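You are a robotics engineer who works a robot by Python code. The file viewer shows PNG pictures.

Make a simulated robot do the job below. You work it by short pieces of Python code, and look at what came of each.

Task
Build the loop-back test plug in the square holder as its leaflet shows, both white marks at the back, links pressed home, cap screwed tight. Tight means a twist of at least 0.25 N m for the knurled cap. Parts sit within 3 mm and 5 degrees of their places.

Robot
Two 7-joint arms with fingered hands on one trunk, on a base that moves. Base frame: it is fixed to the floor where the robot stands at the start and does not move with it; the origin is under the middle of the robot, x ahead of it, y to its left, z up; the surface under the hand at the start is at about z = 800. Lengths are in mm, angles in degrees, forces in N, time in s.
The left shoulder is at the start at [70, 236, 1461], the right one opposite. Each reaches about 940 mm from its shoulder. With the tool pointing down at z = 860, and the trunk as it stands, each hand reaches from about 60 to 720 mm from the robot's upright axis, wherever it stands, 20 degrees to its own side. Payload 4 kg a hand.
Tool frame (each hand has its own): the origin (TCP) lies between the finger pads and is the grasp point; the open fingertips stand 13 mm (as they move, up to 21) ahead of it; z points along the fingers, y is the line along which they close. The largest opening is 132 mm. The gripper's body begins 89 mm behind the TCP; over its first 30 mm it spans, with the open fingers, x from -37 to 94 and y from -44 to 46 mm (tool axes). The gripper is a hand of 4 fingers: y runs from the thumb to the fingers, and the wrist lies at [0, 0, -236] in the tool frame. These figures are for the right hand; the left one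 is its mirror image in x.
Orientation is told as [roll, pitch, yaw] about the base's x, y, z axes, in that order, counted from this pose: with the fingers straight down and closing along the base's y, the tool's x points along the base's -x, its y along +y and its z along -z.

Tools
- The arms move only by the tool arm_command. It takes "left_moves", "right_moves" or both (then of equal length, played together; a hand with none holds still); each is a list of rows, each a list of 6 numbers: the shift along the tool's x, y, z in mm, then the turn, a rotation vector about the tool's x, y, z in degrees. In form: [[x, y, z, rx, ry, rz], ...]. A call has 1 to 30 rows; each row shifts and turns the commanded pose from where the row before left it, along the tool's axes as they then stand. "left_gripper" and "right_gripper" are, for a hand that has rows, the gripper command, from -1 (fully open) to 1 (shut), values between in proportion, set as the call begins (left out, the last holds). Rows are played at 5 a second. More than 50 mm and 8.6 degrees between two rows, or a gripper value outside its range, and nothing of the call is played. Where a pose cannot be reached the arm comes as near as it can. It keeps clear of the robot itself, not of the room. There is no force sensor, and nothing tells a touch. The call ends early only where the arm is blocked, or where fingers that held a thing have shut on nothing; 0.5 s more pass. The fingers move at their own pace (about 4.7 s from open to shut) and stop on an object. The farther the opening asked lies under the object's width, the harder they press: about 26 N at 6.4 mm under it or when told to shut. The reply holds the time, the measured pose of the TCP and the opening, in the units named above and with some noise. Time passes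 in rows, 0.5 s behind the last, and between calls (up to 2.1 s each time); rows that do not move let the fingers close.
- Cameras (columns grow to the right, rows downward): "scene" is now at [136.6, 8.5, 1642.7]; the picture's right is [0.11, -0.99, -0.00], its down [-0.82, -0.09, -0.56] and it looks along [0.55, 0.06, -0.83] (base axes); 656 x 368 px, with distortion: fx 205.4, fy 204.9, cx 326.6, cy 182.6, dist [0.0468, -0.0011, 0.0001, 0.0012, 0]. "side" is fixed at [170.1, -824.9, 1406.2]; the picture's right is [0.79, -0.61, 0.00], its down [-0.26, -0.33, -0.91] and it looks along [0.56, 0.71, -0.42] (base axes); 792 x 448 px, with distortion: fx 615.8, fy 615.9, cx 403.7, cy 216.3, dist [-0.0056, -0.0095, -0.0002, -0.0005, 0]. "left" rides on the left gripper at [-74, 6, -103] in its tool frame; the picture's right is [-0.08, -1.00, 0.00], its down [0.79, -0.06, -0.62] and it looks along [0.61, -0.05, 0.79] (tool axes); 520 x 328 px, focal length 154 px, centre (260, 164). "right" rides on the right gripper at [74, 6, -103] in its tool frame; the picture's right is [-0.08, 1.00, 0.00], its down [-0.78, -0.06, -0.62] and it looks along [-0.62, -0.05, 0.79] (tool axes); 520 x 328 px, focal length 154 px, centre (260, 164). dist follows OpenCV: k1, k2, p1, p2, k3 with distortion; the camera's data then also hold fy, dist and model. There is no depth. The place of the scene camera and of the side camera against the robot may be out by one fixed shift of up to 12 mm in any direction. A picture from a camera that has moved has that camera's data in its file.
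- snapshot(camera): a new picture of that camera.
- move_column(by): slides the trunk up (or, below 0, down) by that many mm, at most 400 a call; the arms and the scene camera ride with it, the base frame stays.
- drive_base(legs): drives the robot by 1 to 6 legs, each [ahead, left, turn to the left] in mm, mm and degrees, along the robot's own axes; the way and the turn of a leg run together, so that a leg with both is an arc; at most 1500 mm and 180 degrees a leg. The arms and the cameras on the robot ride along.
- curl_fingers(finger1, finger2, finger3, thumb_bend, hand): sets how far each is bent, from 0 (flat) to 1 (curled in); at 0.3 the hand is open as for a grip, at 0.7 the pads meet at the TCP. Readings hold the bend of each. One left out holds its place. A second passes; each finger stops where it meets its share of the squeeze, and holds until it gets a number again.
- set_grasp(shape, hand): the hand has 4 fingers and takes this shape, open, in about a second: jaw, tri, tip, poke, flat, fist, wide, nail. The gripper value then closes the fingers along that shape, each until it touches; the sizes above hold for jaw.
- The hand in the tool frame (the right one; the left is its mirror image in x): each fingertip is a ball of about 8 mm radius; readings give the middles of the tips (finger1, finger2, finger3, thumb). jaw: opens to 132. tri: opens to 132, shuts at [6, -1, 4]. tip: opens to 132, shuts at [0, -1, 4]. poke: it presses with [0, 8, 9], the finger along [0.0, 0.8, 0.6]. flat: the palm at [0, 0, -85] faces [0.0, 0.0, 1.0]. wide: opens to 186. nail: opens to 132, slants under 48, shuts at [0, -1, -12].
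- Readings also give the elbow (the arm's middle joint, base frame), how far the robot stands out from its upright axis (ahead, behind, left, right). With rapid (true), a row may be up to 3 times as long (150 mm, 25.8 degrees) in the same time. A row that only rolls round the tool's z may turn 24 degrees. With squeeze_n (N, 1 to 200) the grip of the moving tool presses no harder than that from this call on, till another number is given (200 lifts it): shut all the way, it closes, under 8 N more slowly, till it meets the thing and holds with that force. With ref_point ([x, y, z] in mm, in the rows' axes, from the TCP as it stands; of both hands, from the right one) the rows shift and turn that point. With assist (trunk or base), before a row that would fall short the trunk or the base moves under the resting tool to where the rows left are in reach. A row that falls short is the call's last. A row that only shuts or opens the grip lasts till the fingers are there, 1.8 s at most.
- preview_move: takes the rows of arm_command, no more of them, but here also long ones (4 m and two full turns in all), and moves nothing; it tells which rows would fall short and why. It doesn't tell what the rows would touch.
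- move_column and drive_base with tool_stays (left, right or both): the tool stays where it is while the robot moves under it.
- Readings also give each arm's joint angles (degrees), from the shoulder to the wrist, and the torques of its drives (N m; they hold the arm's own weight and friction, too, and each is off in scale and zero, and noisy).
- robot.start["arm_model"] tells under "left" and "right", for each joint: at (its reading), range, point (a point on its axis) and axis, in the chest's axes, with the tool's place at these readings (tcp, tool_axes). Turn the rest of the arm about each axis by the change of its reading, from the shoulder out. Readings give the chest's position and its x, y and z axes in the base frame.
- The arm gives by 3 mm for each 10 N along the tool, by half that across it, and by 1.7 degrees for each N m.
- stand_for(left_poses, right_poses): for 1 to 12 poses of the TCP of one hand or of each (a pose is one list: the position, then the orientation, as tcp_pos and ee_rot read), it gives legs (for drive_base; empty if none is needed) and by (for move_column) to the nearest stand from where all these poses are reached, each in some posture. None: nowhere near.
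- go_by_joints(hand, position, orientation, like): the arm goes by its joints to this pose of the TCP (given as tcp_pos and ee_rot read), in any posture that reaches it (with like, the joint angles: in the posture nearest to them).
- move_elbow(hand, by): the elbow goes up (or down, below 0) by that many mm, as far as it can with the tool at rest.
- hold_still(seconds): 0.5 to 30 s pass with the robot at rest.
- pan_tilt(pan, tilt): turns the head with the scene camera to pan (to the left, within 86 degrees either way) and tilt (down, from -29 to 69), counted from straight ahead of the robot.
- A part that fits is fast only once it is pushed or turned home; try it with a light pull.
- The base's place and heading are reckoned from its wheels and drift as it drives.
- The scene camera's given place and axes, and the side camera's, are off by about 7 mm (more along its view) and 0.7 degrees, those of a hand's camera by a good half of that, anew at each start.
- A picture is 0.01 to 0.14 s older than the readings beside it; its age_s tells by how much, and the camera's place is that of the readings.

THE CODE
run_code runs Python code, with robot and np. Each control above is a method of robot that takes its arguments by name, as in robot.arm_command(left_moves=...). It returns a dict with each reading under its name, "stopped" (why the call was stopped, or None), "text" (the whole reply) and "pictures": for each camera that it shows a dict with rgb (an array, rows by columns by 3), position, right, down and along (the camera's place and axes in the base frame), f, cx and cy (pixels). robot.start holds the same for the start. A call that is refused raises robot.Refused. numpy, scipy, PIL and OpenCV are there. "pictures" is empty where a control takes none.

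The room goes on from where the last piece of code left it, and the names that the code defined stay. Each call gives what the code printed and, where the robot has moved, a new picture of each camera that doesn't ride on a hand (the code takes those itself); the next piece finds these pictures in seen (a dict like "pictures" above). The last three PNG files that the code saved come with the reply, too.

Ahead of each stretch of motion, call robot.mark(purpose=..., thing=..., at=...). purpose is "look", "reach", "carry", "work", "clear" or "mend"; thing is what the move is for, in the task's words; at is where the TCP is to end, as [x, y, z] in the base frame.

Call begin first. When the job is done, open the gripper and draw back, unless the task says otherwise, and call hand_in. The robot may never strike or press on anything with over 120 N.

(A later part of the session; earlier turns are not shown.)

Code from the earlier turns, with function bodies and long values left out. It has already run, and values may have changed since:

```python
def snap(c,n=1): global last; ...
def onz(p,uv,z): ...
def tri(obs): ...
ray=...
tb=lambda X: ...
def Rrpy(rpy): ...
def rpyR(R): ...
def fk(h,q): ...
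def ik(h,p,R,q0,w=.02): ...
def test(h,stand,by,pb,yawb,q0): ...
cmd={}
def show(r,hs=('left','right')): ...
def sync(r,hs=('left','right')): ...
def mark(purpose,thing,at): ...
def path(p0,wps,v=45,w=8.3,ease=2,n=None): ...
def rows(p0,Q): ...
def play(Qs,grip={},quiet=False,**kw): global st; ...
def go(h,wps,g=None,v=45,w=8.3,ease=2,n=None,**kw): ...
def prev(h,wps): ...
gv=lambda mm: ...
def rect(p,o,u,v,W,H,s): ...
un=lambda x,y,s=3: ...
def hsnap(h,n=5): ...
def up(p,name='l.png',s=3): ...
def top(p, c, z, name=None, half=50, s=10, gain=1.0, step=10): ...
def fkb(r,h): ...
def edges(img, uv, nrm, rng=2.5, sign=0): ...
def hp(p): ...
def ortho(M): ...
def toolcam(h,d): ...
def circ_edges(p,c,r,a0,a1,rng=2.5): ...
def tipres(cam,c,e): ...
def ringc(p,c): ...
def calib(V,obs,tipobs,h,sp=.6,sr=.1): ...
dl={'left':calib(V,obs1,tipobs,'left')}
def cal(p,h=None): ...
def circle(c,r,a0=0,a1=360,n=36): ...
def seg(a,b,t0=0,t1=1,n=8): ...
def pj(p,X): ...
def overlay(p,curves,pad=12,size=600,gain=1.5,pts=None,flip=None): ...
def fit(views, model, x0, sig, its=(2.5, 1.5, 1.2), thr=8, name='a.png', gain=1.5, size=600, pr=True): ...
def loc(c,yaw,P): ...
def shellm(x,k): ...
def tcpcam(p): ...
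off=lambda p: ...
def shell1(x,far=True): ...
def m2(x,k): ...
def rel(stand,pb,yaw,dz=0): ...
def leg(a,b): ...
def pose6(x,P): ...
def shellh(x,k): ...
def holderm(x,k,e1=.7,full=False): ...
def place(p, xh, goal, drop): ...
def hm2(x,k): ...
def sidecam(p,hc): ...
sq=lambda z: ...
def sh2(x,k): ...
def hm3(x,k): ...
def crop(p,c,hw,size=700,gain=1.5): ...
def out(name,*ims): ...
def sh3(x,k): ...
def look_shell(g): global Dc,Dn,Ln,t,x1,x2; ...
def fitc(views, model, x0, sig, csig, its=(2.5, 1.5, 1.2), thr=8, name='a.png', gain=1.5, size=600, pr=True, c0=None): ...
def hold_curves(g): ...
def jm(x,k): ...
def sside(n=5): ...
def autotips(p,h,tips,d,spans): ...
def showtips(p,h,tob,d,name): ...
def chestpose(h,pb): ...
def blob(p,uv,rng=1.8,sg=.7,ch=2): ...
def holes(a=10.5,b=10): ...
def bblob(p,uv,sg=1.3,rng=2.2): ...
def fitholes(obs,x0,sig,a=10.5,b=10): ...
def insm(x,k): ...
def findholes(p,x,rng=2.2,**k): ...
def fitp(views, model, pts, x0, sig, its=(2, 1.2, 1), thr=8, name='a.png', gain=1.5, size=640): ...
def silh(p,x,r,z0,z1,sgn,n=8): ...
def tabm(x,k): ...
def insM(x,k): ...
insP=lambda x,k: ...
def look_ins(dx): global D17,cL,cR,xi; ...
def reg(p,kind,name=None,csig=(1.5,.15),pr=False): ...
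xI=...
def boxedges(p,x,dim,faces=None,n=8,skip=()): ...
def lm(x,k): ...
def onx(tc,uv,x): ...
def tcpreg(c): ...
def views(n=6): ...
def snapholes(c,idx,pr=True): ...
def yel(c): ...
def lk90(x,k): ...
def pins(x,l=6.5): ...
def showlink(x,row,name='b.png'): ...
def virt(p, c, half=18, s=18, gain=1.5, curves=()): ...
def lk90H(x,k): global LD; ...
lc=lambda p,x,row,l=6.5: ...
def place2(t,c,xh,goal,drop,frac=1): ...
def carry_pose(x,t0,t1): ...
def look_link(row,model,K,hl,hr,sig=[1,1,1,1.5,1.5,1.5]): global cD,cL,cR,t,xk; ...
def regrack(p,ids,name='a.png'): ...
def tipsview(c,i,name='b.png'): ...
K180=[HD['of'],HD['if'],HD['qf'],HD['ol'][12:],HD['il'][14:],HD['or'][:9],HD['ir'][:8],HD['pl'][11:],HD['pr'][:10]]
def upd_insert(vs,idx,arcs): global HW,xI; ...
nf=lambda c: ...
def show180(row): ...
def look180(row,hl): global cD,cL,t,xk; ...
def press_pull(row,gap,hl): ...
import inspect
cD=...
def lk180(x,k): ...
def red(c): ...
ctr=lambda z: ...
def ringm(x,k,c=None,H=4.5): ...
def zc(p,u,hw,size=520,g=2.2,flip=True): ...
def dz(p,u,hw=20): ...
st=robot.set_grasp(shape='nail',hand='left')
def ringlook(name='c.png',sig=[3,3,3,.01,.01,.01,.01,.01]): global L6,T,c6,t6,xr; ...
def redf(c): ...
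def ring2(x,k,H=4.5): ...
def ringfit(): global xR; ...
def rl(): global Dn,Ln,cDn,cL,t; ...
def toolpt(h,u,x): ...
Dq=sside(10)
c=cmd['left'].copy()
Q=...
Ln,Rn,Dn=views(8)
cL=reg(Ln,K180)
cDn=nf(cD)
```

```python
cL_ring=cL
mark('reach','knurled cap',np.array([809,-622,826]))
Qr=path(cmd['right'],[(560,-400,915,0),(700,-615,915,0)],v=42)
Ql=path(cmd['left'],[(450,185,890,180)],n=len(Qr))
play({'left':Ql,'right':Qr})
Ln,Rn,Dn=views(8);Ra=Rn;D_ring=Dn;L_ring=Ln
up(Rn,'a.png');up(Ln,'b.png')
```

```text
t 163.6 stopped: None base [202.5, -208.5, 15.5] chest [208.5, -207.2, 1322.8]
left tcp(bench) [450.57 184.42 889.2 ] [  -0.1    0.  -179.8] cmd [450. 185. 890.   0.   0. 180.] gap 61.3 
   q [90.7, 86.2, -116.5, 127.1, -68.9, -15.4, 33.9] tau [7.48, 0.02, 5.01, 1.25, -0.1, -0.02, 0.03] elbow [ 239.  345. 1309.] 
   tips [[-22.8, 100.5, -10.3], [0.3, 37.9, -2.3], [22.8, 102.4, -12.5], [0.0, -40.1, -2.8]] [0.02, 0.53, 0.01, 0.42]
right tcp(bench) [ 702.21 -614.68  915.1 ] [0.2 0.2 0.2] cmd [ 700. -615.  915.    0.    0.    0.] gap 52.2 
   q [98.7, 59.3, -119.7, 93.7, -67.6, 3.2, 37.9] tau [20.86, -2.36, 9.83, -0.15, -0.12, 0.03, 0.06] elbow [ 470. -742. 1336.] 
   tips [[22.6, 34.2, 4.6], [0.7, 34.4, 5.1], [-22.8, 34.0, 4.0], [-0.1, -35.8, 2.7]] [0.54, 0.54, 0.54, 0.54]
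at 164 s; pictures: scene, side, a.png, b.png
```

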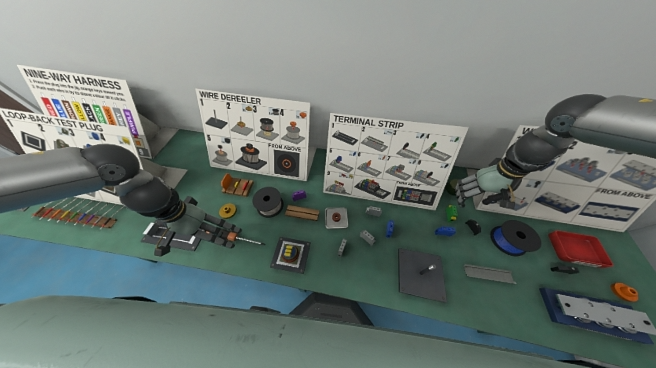

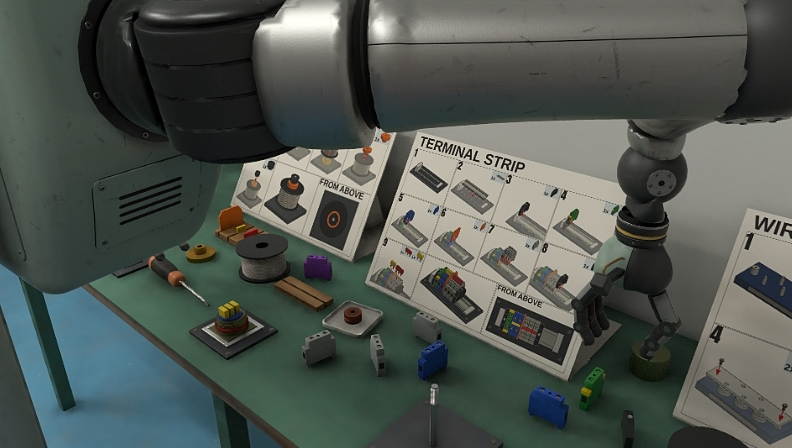

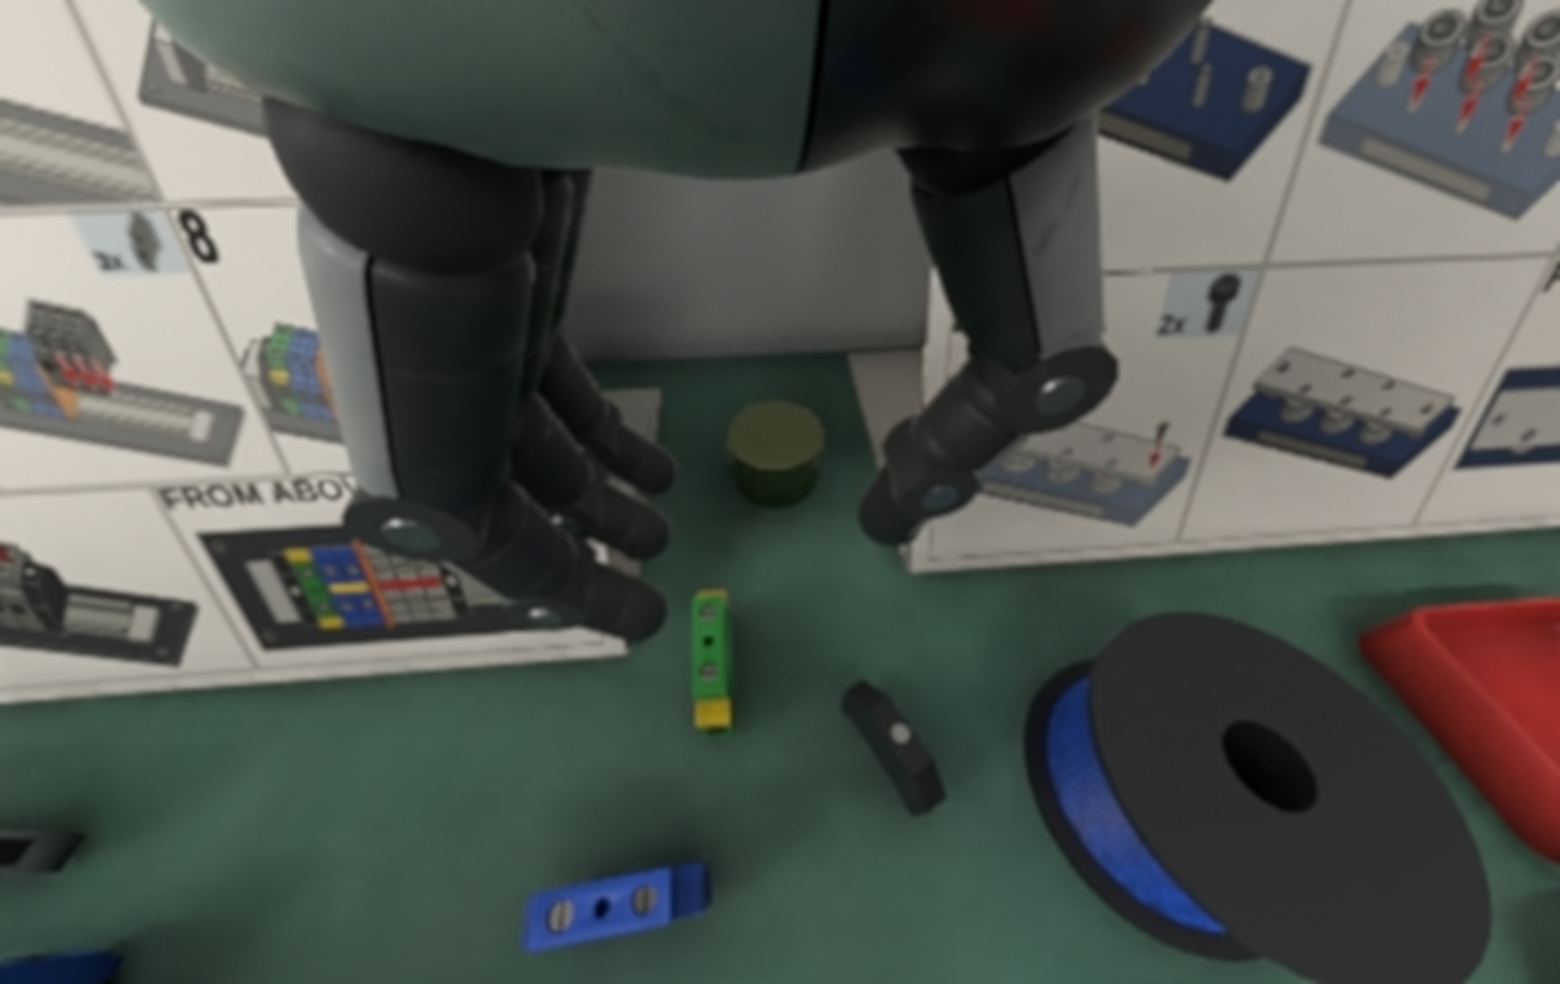

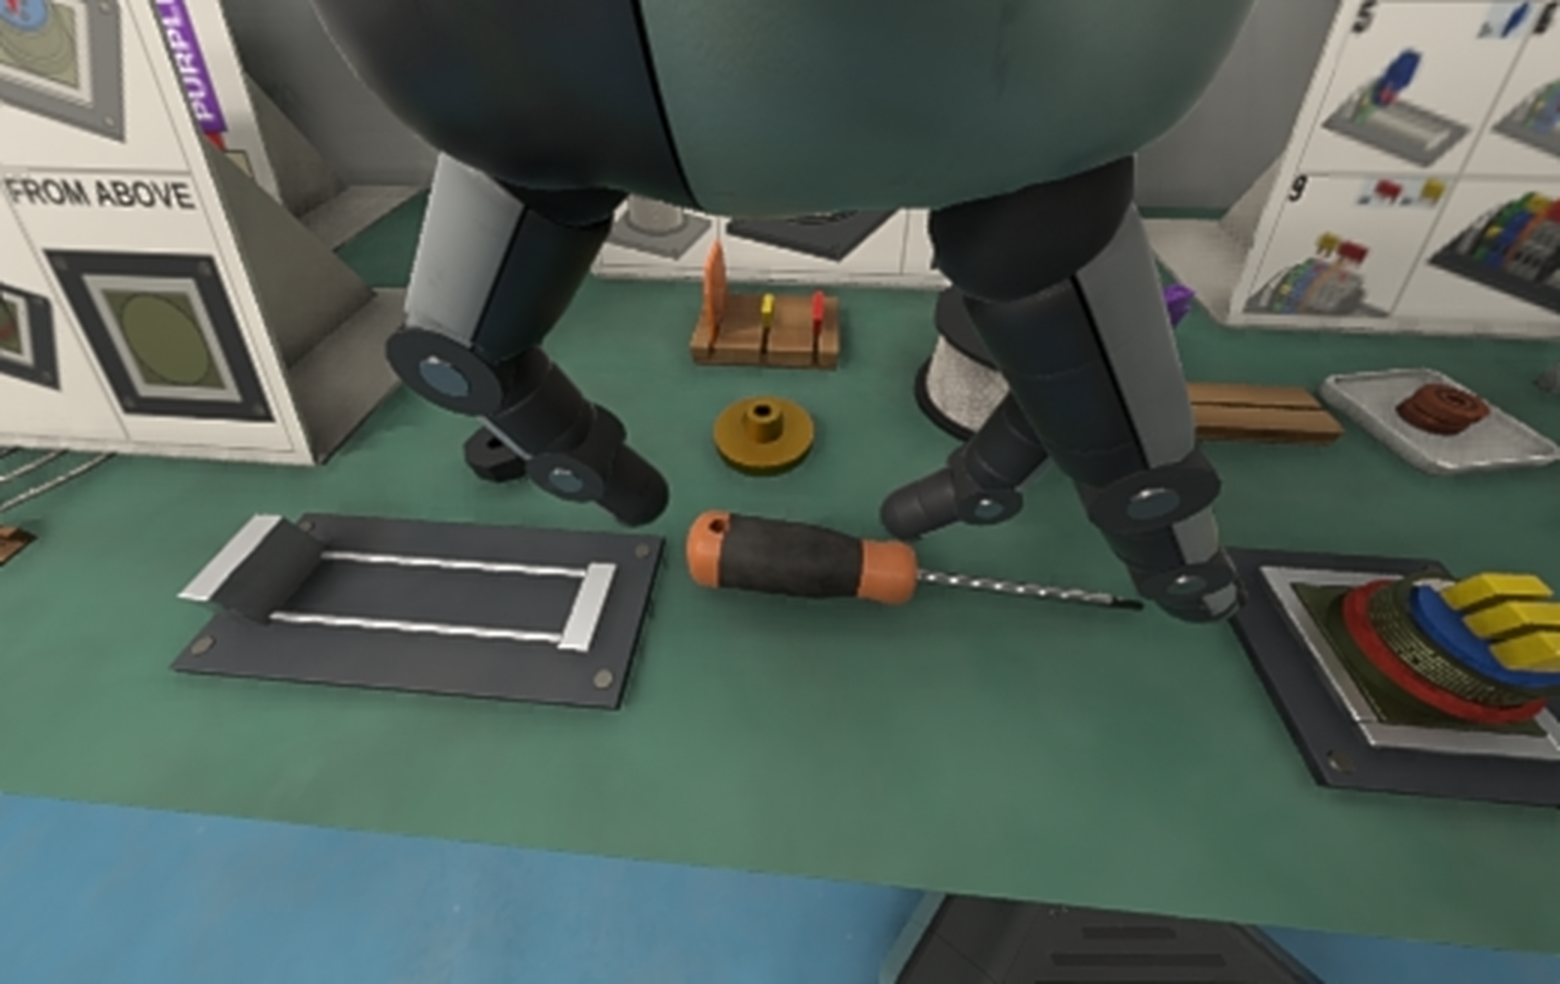

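```python
def hs2(h,n=8):
    ps=[robot.snapshot(camera=h)['pictures'][h] for i in range(n)]
    print('pos spread',np.std([q['position'] for q in ps],0))
    p=dict(ps[-1]);p['rgb']=np.mean([q['rgb'].astype(float) for q in ps],0).round().astype(np.uint8)
    p['position']=np.mean([q['position'] for q in ps],0);p['cmd']=cmd[h].copy();p['st']=st;p['h']=h;return p
Ra=hs2('right');ca=cal(Ra);ta=tcpreg(ca);print(ta)
for nm,u,z in (('term bottom corner',(627,655),800.3),('term base back',(661,390),802),('str bottom corner',(912,574),800.3),('str base back',(848,354),802),('str base mid',(872,450),802),('wall',(750,357),800.3)):
    print(nm,tb(onz(ca,un(*u),z)))
# sheet edge point on plane
def onsheet(p,u,x0):
    d=tb(ray(p,u)[0]);o=tb(p['position']);k=150/260;s=(x0+k*(o[2]-800)-o[0])/(d[0]-k*d[2]);return o+s*d
print('str edge',onsheet(ca,un(931,270),732),onsheet(ca,un(921,395),732))
print('side: term',onsheet(Dq,(567.5,380),703),onsheet(Dq,(636,188),703),'str',onsheet(Dq,(673,416),732),onsheet(Dq,(747.5,208.5),732))
def capm(x,k,cams=None):
    p=[ca,Dq][k];v=tb(p['position'])[:2]-x[:2];a=np.degrees(np.arctan2(v[1],v[0]))
    return [circle(x[:3],x[3],a+95,a+265,24),circle((x[0],x[1],x[4]),x[3],a-70,a+70,16),circle(x[:3],x[3]-.3,a-70,a+70,16)]
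xc=fit([ca],capm,[809,-622,836,27.5,800.3],[10,10,3,2,.01],its=(3,2,1.5,1),thr=3,name='a.png',gain=2.5)
xc2=fit([Dq],lambda x,k:capm(x,1),xc,[10,10,3,2,.01],its=(3,2,1.5,1),thr=3,name='b.png',gain=2.5)
```

```text
pos spread [0. 0. 0.]
[ 702.29 -614.9   915.86    0.09    0.26    0.32]
term bottom corner [ 708.01 -547.65  800.3 ]
term base back [ 900.71 -548.02  802.  ]
str bottom corner [ 740.3  -693.83  800.3 ]
str base back [ 934.29 -691.68  802.  ]
str base mid [ 830.07 -689.95  802.  ]
wall [ 938.32 -614.28  800.3 ]
str edge [ 807.4  -688.62  930.69] [ 782.47 -688.51  887.48]
side: term [ 705.3  -546.83  803.99] [ 854.8  -546.39 1063.12] str [ 733.75 -690.94  803.03] [ 883.74 -689.9  1063.01]
fit [ 816.67 -626.29  834.76   27.8   800.3 ] rms px 0.24
fit [ 809.86 -624.38  835.86   26.84  800.3 ] rms px 0.29
at 164 s; pictures: a.png, b.png
```

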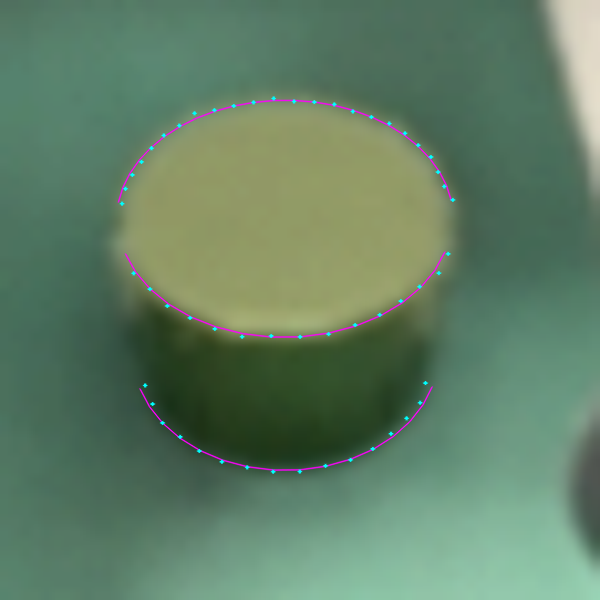

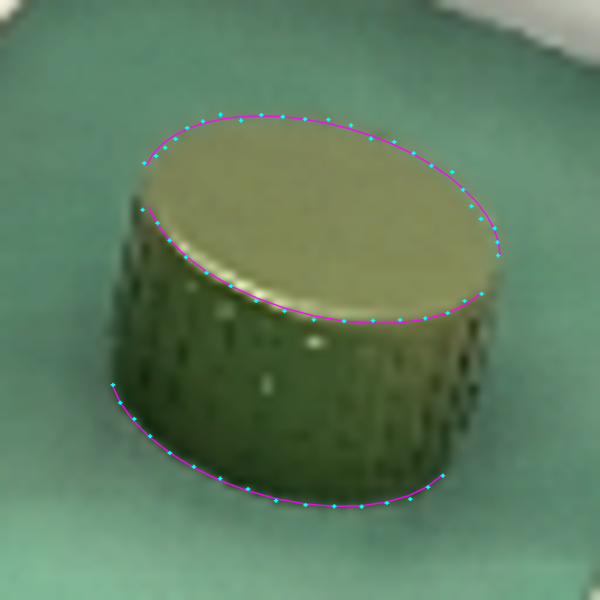

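```python
go('right',[(765,-616,890,0),(821,-616.3,860,0)],v=20)
Rb=hsnap('right',8);ca=cal(Rb);ta=tcpreg(ca);print(ta)
up(Rb,'b.png')
Dr=sside(8);out('c.png',crop(Dr,(810,-620,900),110,size=880,gain=1.5))
def capm(x,k):
    return [circle(x[:3],x[3],-60,40,20),circle((x[0],x[1],x[2]-x[4]),x[3],150,215,14),circle(x[:3],x[3]-.3,150,240,16)]
xc=fit([ca],capm,[813,-625,835.5,27.3,35.3],[10,10,3,.3,.3],its=(4,3,2,1.5,1),thr=3,name='a.png',gain=2.5);print(xc[:3]-ta[:3])
```

```text
t 165.8 stopped: None base [202.5, -208.5, 15.5] chest [208.8, -208.3, 1321.7]
right tcp(bench) [ 823.78 -612.95  857.9 ] [0.1 0.3 0.2] cmd [ 821.  -616.3  860.     0.     0.     0. ] gap 52.2 
   q [86.6, 35.7, -120.9, 50.8, -61.9, 18.0, 24.4] tau [28.91, 0.64, 6.59, -2.65, 0.05, -0.01, 0.09] elbow [ 559. -632. 1290.] 
   tips [[22.6, 34.2, 4.6], [0.7, 34.4, 5.1], [-22.8, 34.0, 4.0], [-0.1, -35.8, 2.7]] [0.54, 0.54, 0.54, 0.54]
[ 825.26 -613.02  858.35    0.09    0.35    0.27]
fit [ 815.51 -625.88  835.81   27.25   35.34] rms px 0.32
[ -9.75 -12.86 -22.54]
at 166 s; pictures: scene, side, b.png, c.png, a.png
```

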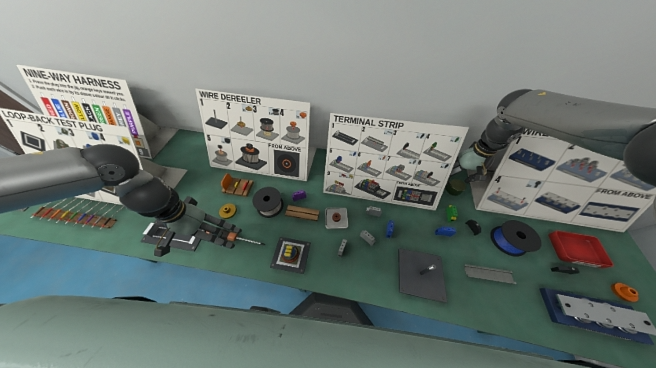

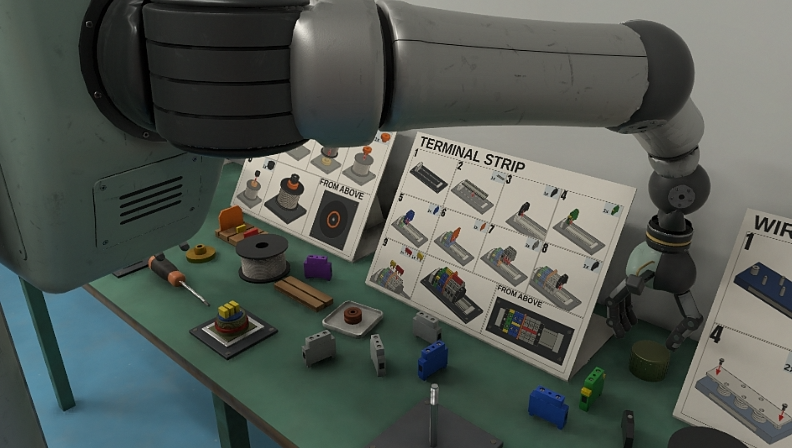

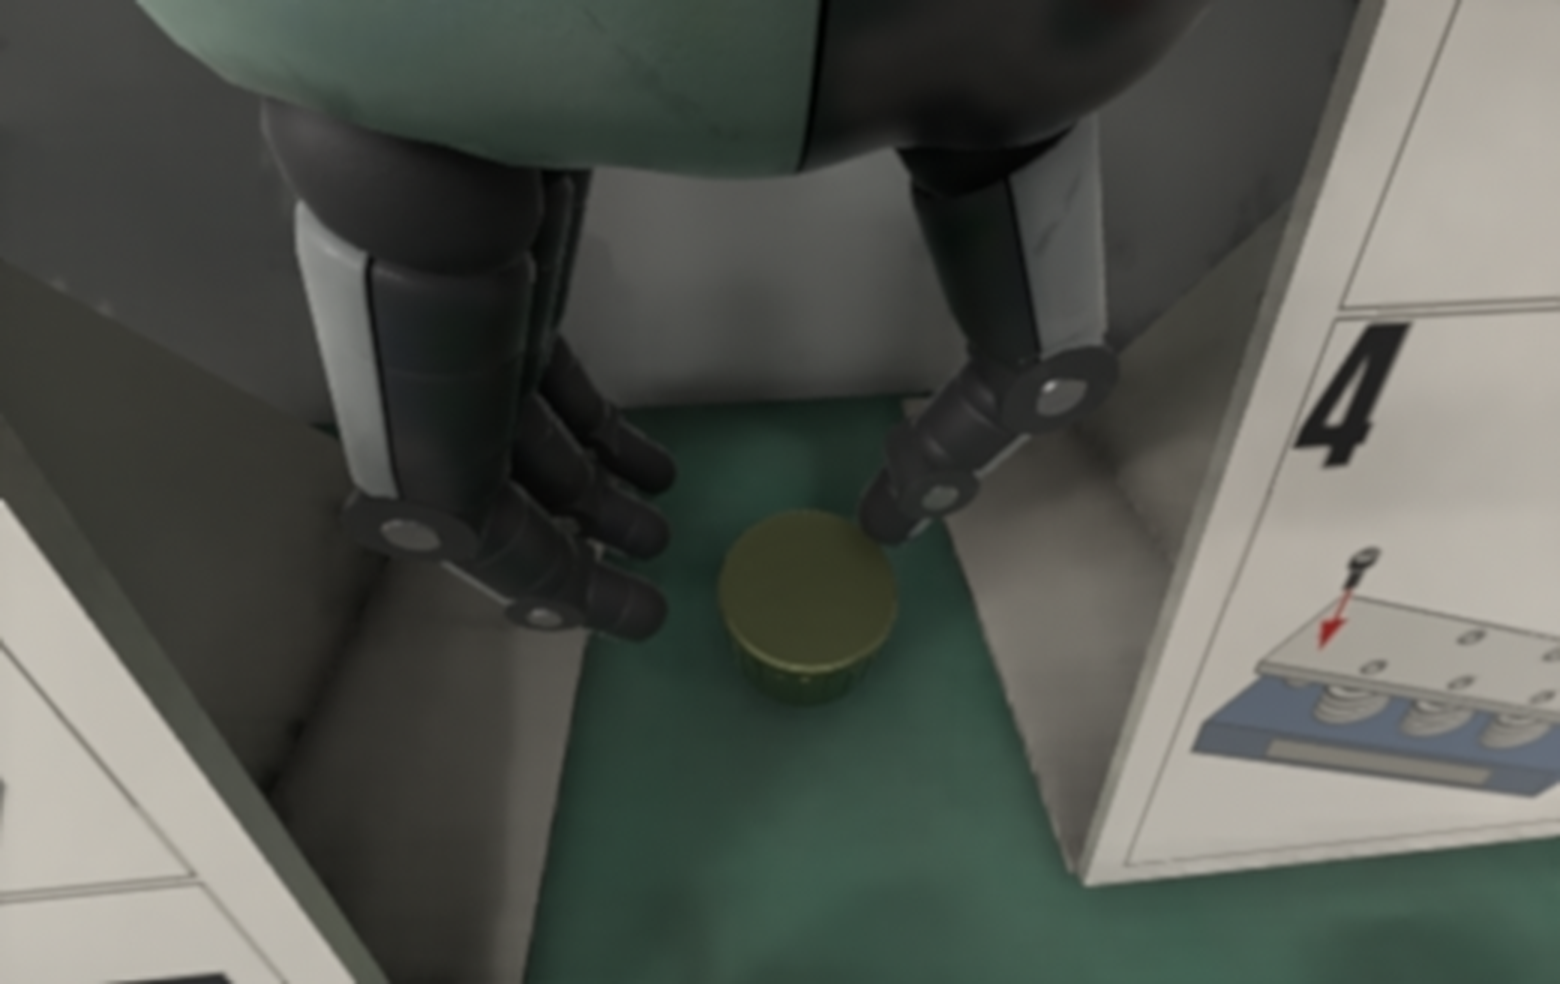

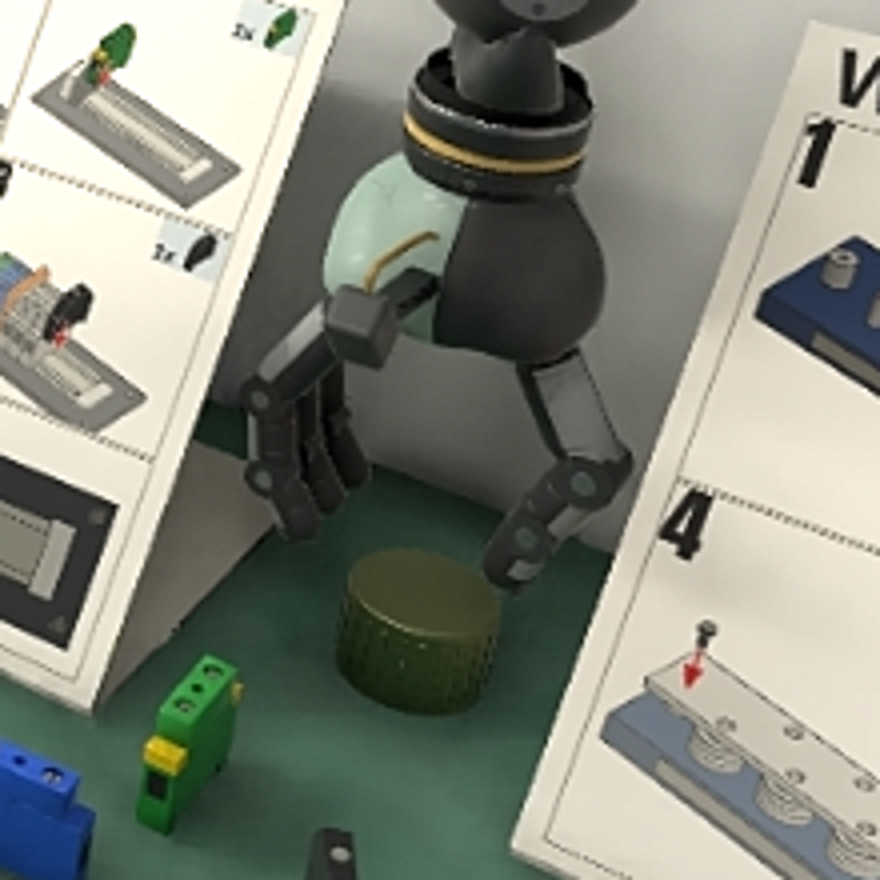

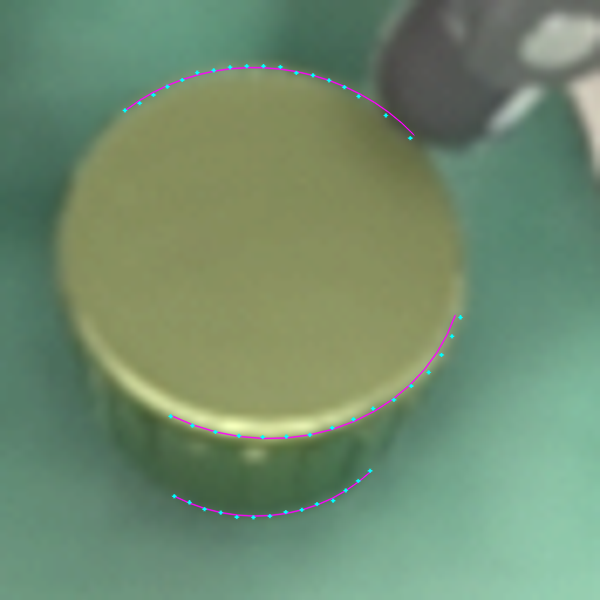

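```python
print(toolpt('right',(888,515),0),toolpt('right',(643,532),0))
print('str corner',tb(onz(ca,un(1086,886),800.3)),'base edge',tb(onz(ca,un(985,640),802)),'term base edge',tb(onz(ca,un(560,780),802)))
mark('reach','knurled cap',np.array([814,-624.5,828]))
Q=np.vstack([path(cmd['right'],[(822,-626.5,854,0)],v=6,ease=1)])
Q=np.vstack([Q,path(Q[-1],[(811.3,-627.7,829.5,0)],v=10,ease=1)])
play({'right':Q},{'right':gv(66)})
Rb=hsnap('right',8);ca=cal(Rb);ta=tcpreg(ca);print(ta)
def capm(x,k):
    return [circle(x[:3],x[3],-70,50,20),circle((x[0],x[1],x[2]-x[4]),x[3],145,225,14),circle(x[:3],x[3]-.3,140,240,16)]
xc=fit([ca],capm,xc,[10,10,3,.3,.3],its=(4,3,2,1.5,1),thr=3,name='a.png',gain=2.5);print(xc[:3]-ta[:3])
up(Rb,'b.png')
```

```text
[  0.  -36.3   3.5] [ 0.  33.6  4.1]
str corner [ 738.03 -694.24  800.3 ] base edge [ 805.25 -689.82  802.  ] term base edge [ 773.4 -548.4  802. ]
t 167.5 stopped: None base [202.5, -208.5, 15.5] chest [208.7, -208.5, 1321.7]
right tcp(bench) [ 813.08 -625.54  830.8 ] [0.1 0.4 0.2] cmd [ 811.3 -627.7  829.5    0.     0.     0. ] gap 65.4 
   q [83.4, 36.7, -120.6, 50.3, -59.1, 17.0, 23.8] tau [28.64, 0.85, 6.53, -2.31, 0.04, 0.01, 0.07] elbow [ 556. -635. 1273.] 
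   tips [[23.0, 39.9, 5.4], [-0.3, 41.0, 4.5], [-22.8, 39.5, 5.4], [-0.4, -42.8, 3.5]] [0.5, 0.5, 0.5, 0.5]
[ 814.32 -625.59  831.12    0.11    0.37    0.23]
fit [ 815.25 -626.58  837.64   27.19   35.44] rms px 0.20
[ 0.93 -1.    6.52]
at 168 s; pictures: scene, side, a.png, b.png
```

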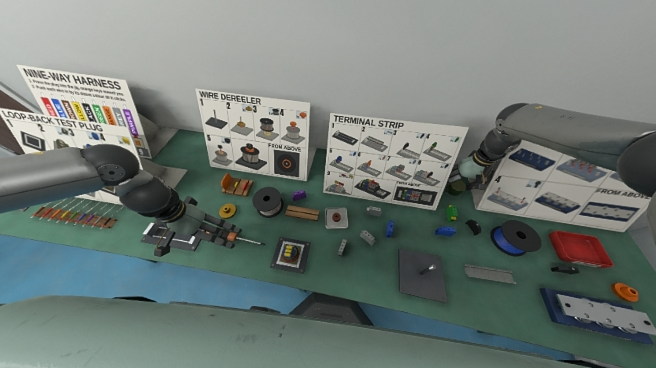

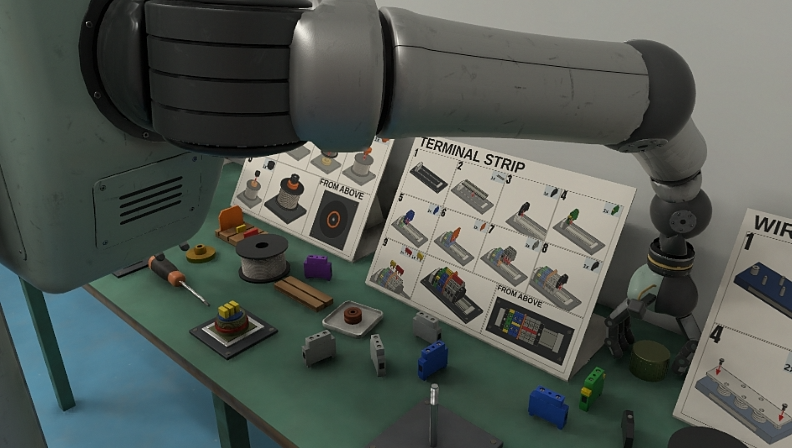

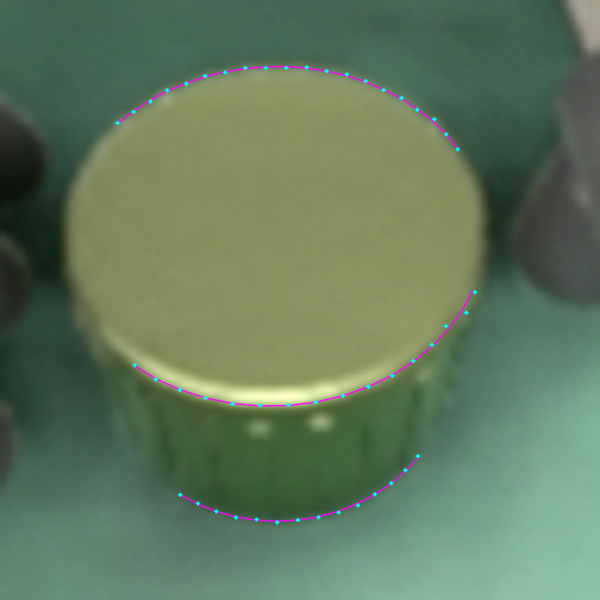

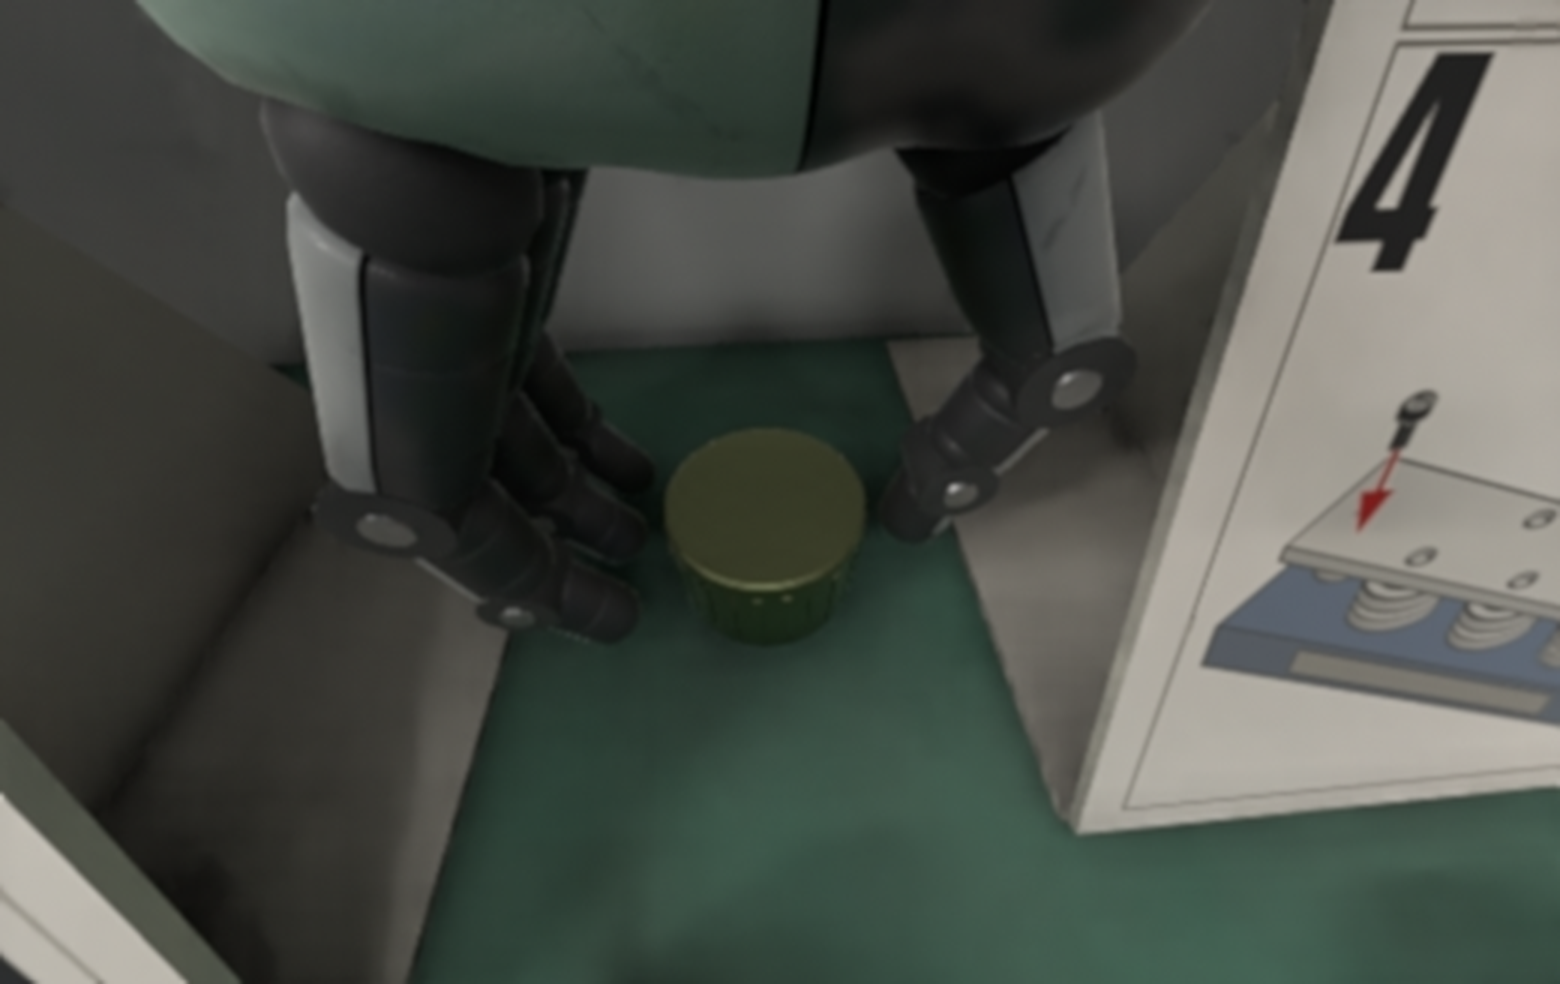

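```python
tg=cmd['right']+[.7,.2,-2,0,0,0]
play({'right':np.array([tg]*4)},{'right':1},squeeze_n=26)
def capin(name='a.png'):
    global Rb,ca,ta,xc
    Rb=hsnap('right',8);ca=cal(Rb);ta=tcpreg(ca)
    Rt=Rrpy(ta[3:]);W=lambda P:ta[:3]+P@Rt.T
    def m(x,k):
        P=lambda r,z,a0,a1,n:W(pose6(np.r_[x[:5],0],circle((0,0,z),r,a0,a1,n)))
        return [P(27.2,0,125,235,22),P(27.2,35.4,-35,35,14),P(26.9,0,-55,45,18)]
    xc=fit([ca],m,[0,-1.5,-8.5,0,0],[3,3,3,3,3],its=(3,2,1.5,1),thr=3,name=name,gain=2.5)
    print('cap top in tool',xc[:3],'bottom',pose6(np.r_[xc,0],np.array([[0,0,35.4]])))
capin();xc_table=xc.copy()
up(Rb,'b.png')
```

```text
t 168.8 stopped: None base [202.5, -208.5, 15.5] chest [208.7, -208.5, 1321.7]
right tcp(bench) [ 814.05 -624.2   828.3 ] [0.1 0.4 0.2] cmd [ 812.  -627.5  827.5    0.     0.     0. ] gap 47.4 
   q [83.1, 36.4, -120.6, 49.7, -58.9, 17.2, 23.7] tau [27.98, 0.35, 6.12, -2.98, -0.03, 0.09, 0.05] elbow [ 553. -633. 1271.] 
   tips [[23.5, 25.7, 4.5], [1.3, 34.1, 4.8], [-23.1, 26.1, 5.1], [0.2, -35.9, 3.6]] [0.59, 0.54, 0.59, 0.54]
fit [-0.06 -0.82 -8.55  0.3  -0.31] rms px 0.17
cap top in tool [-0.06 -0.82 -8.55] bottom [[-0.25 -1.   26.85]]
at 169 s; pictures: scene, side, a.png, b.png
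```

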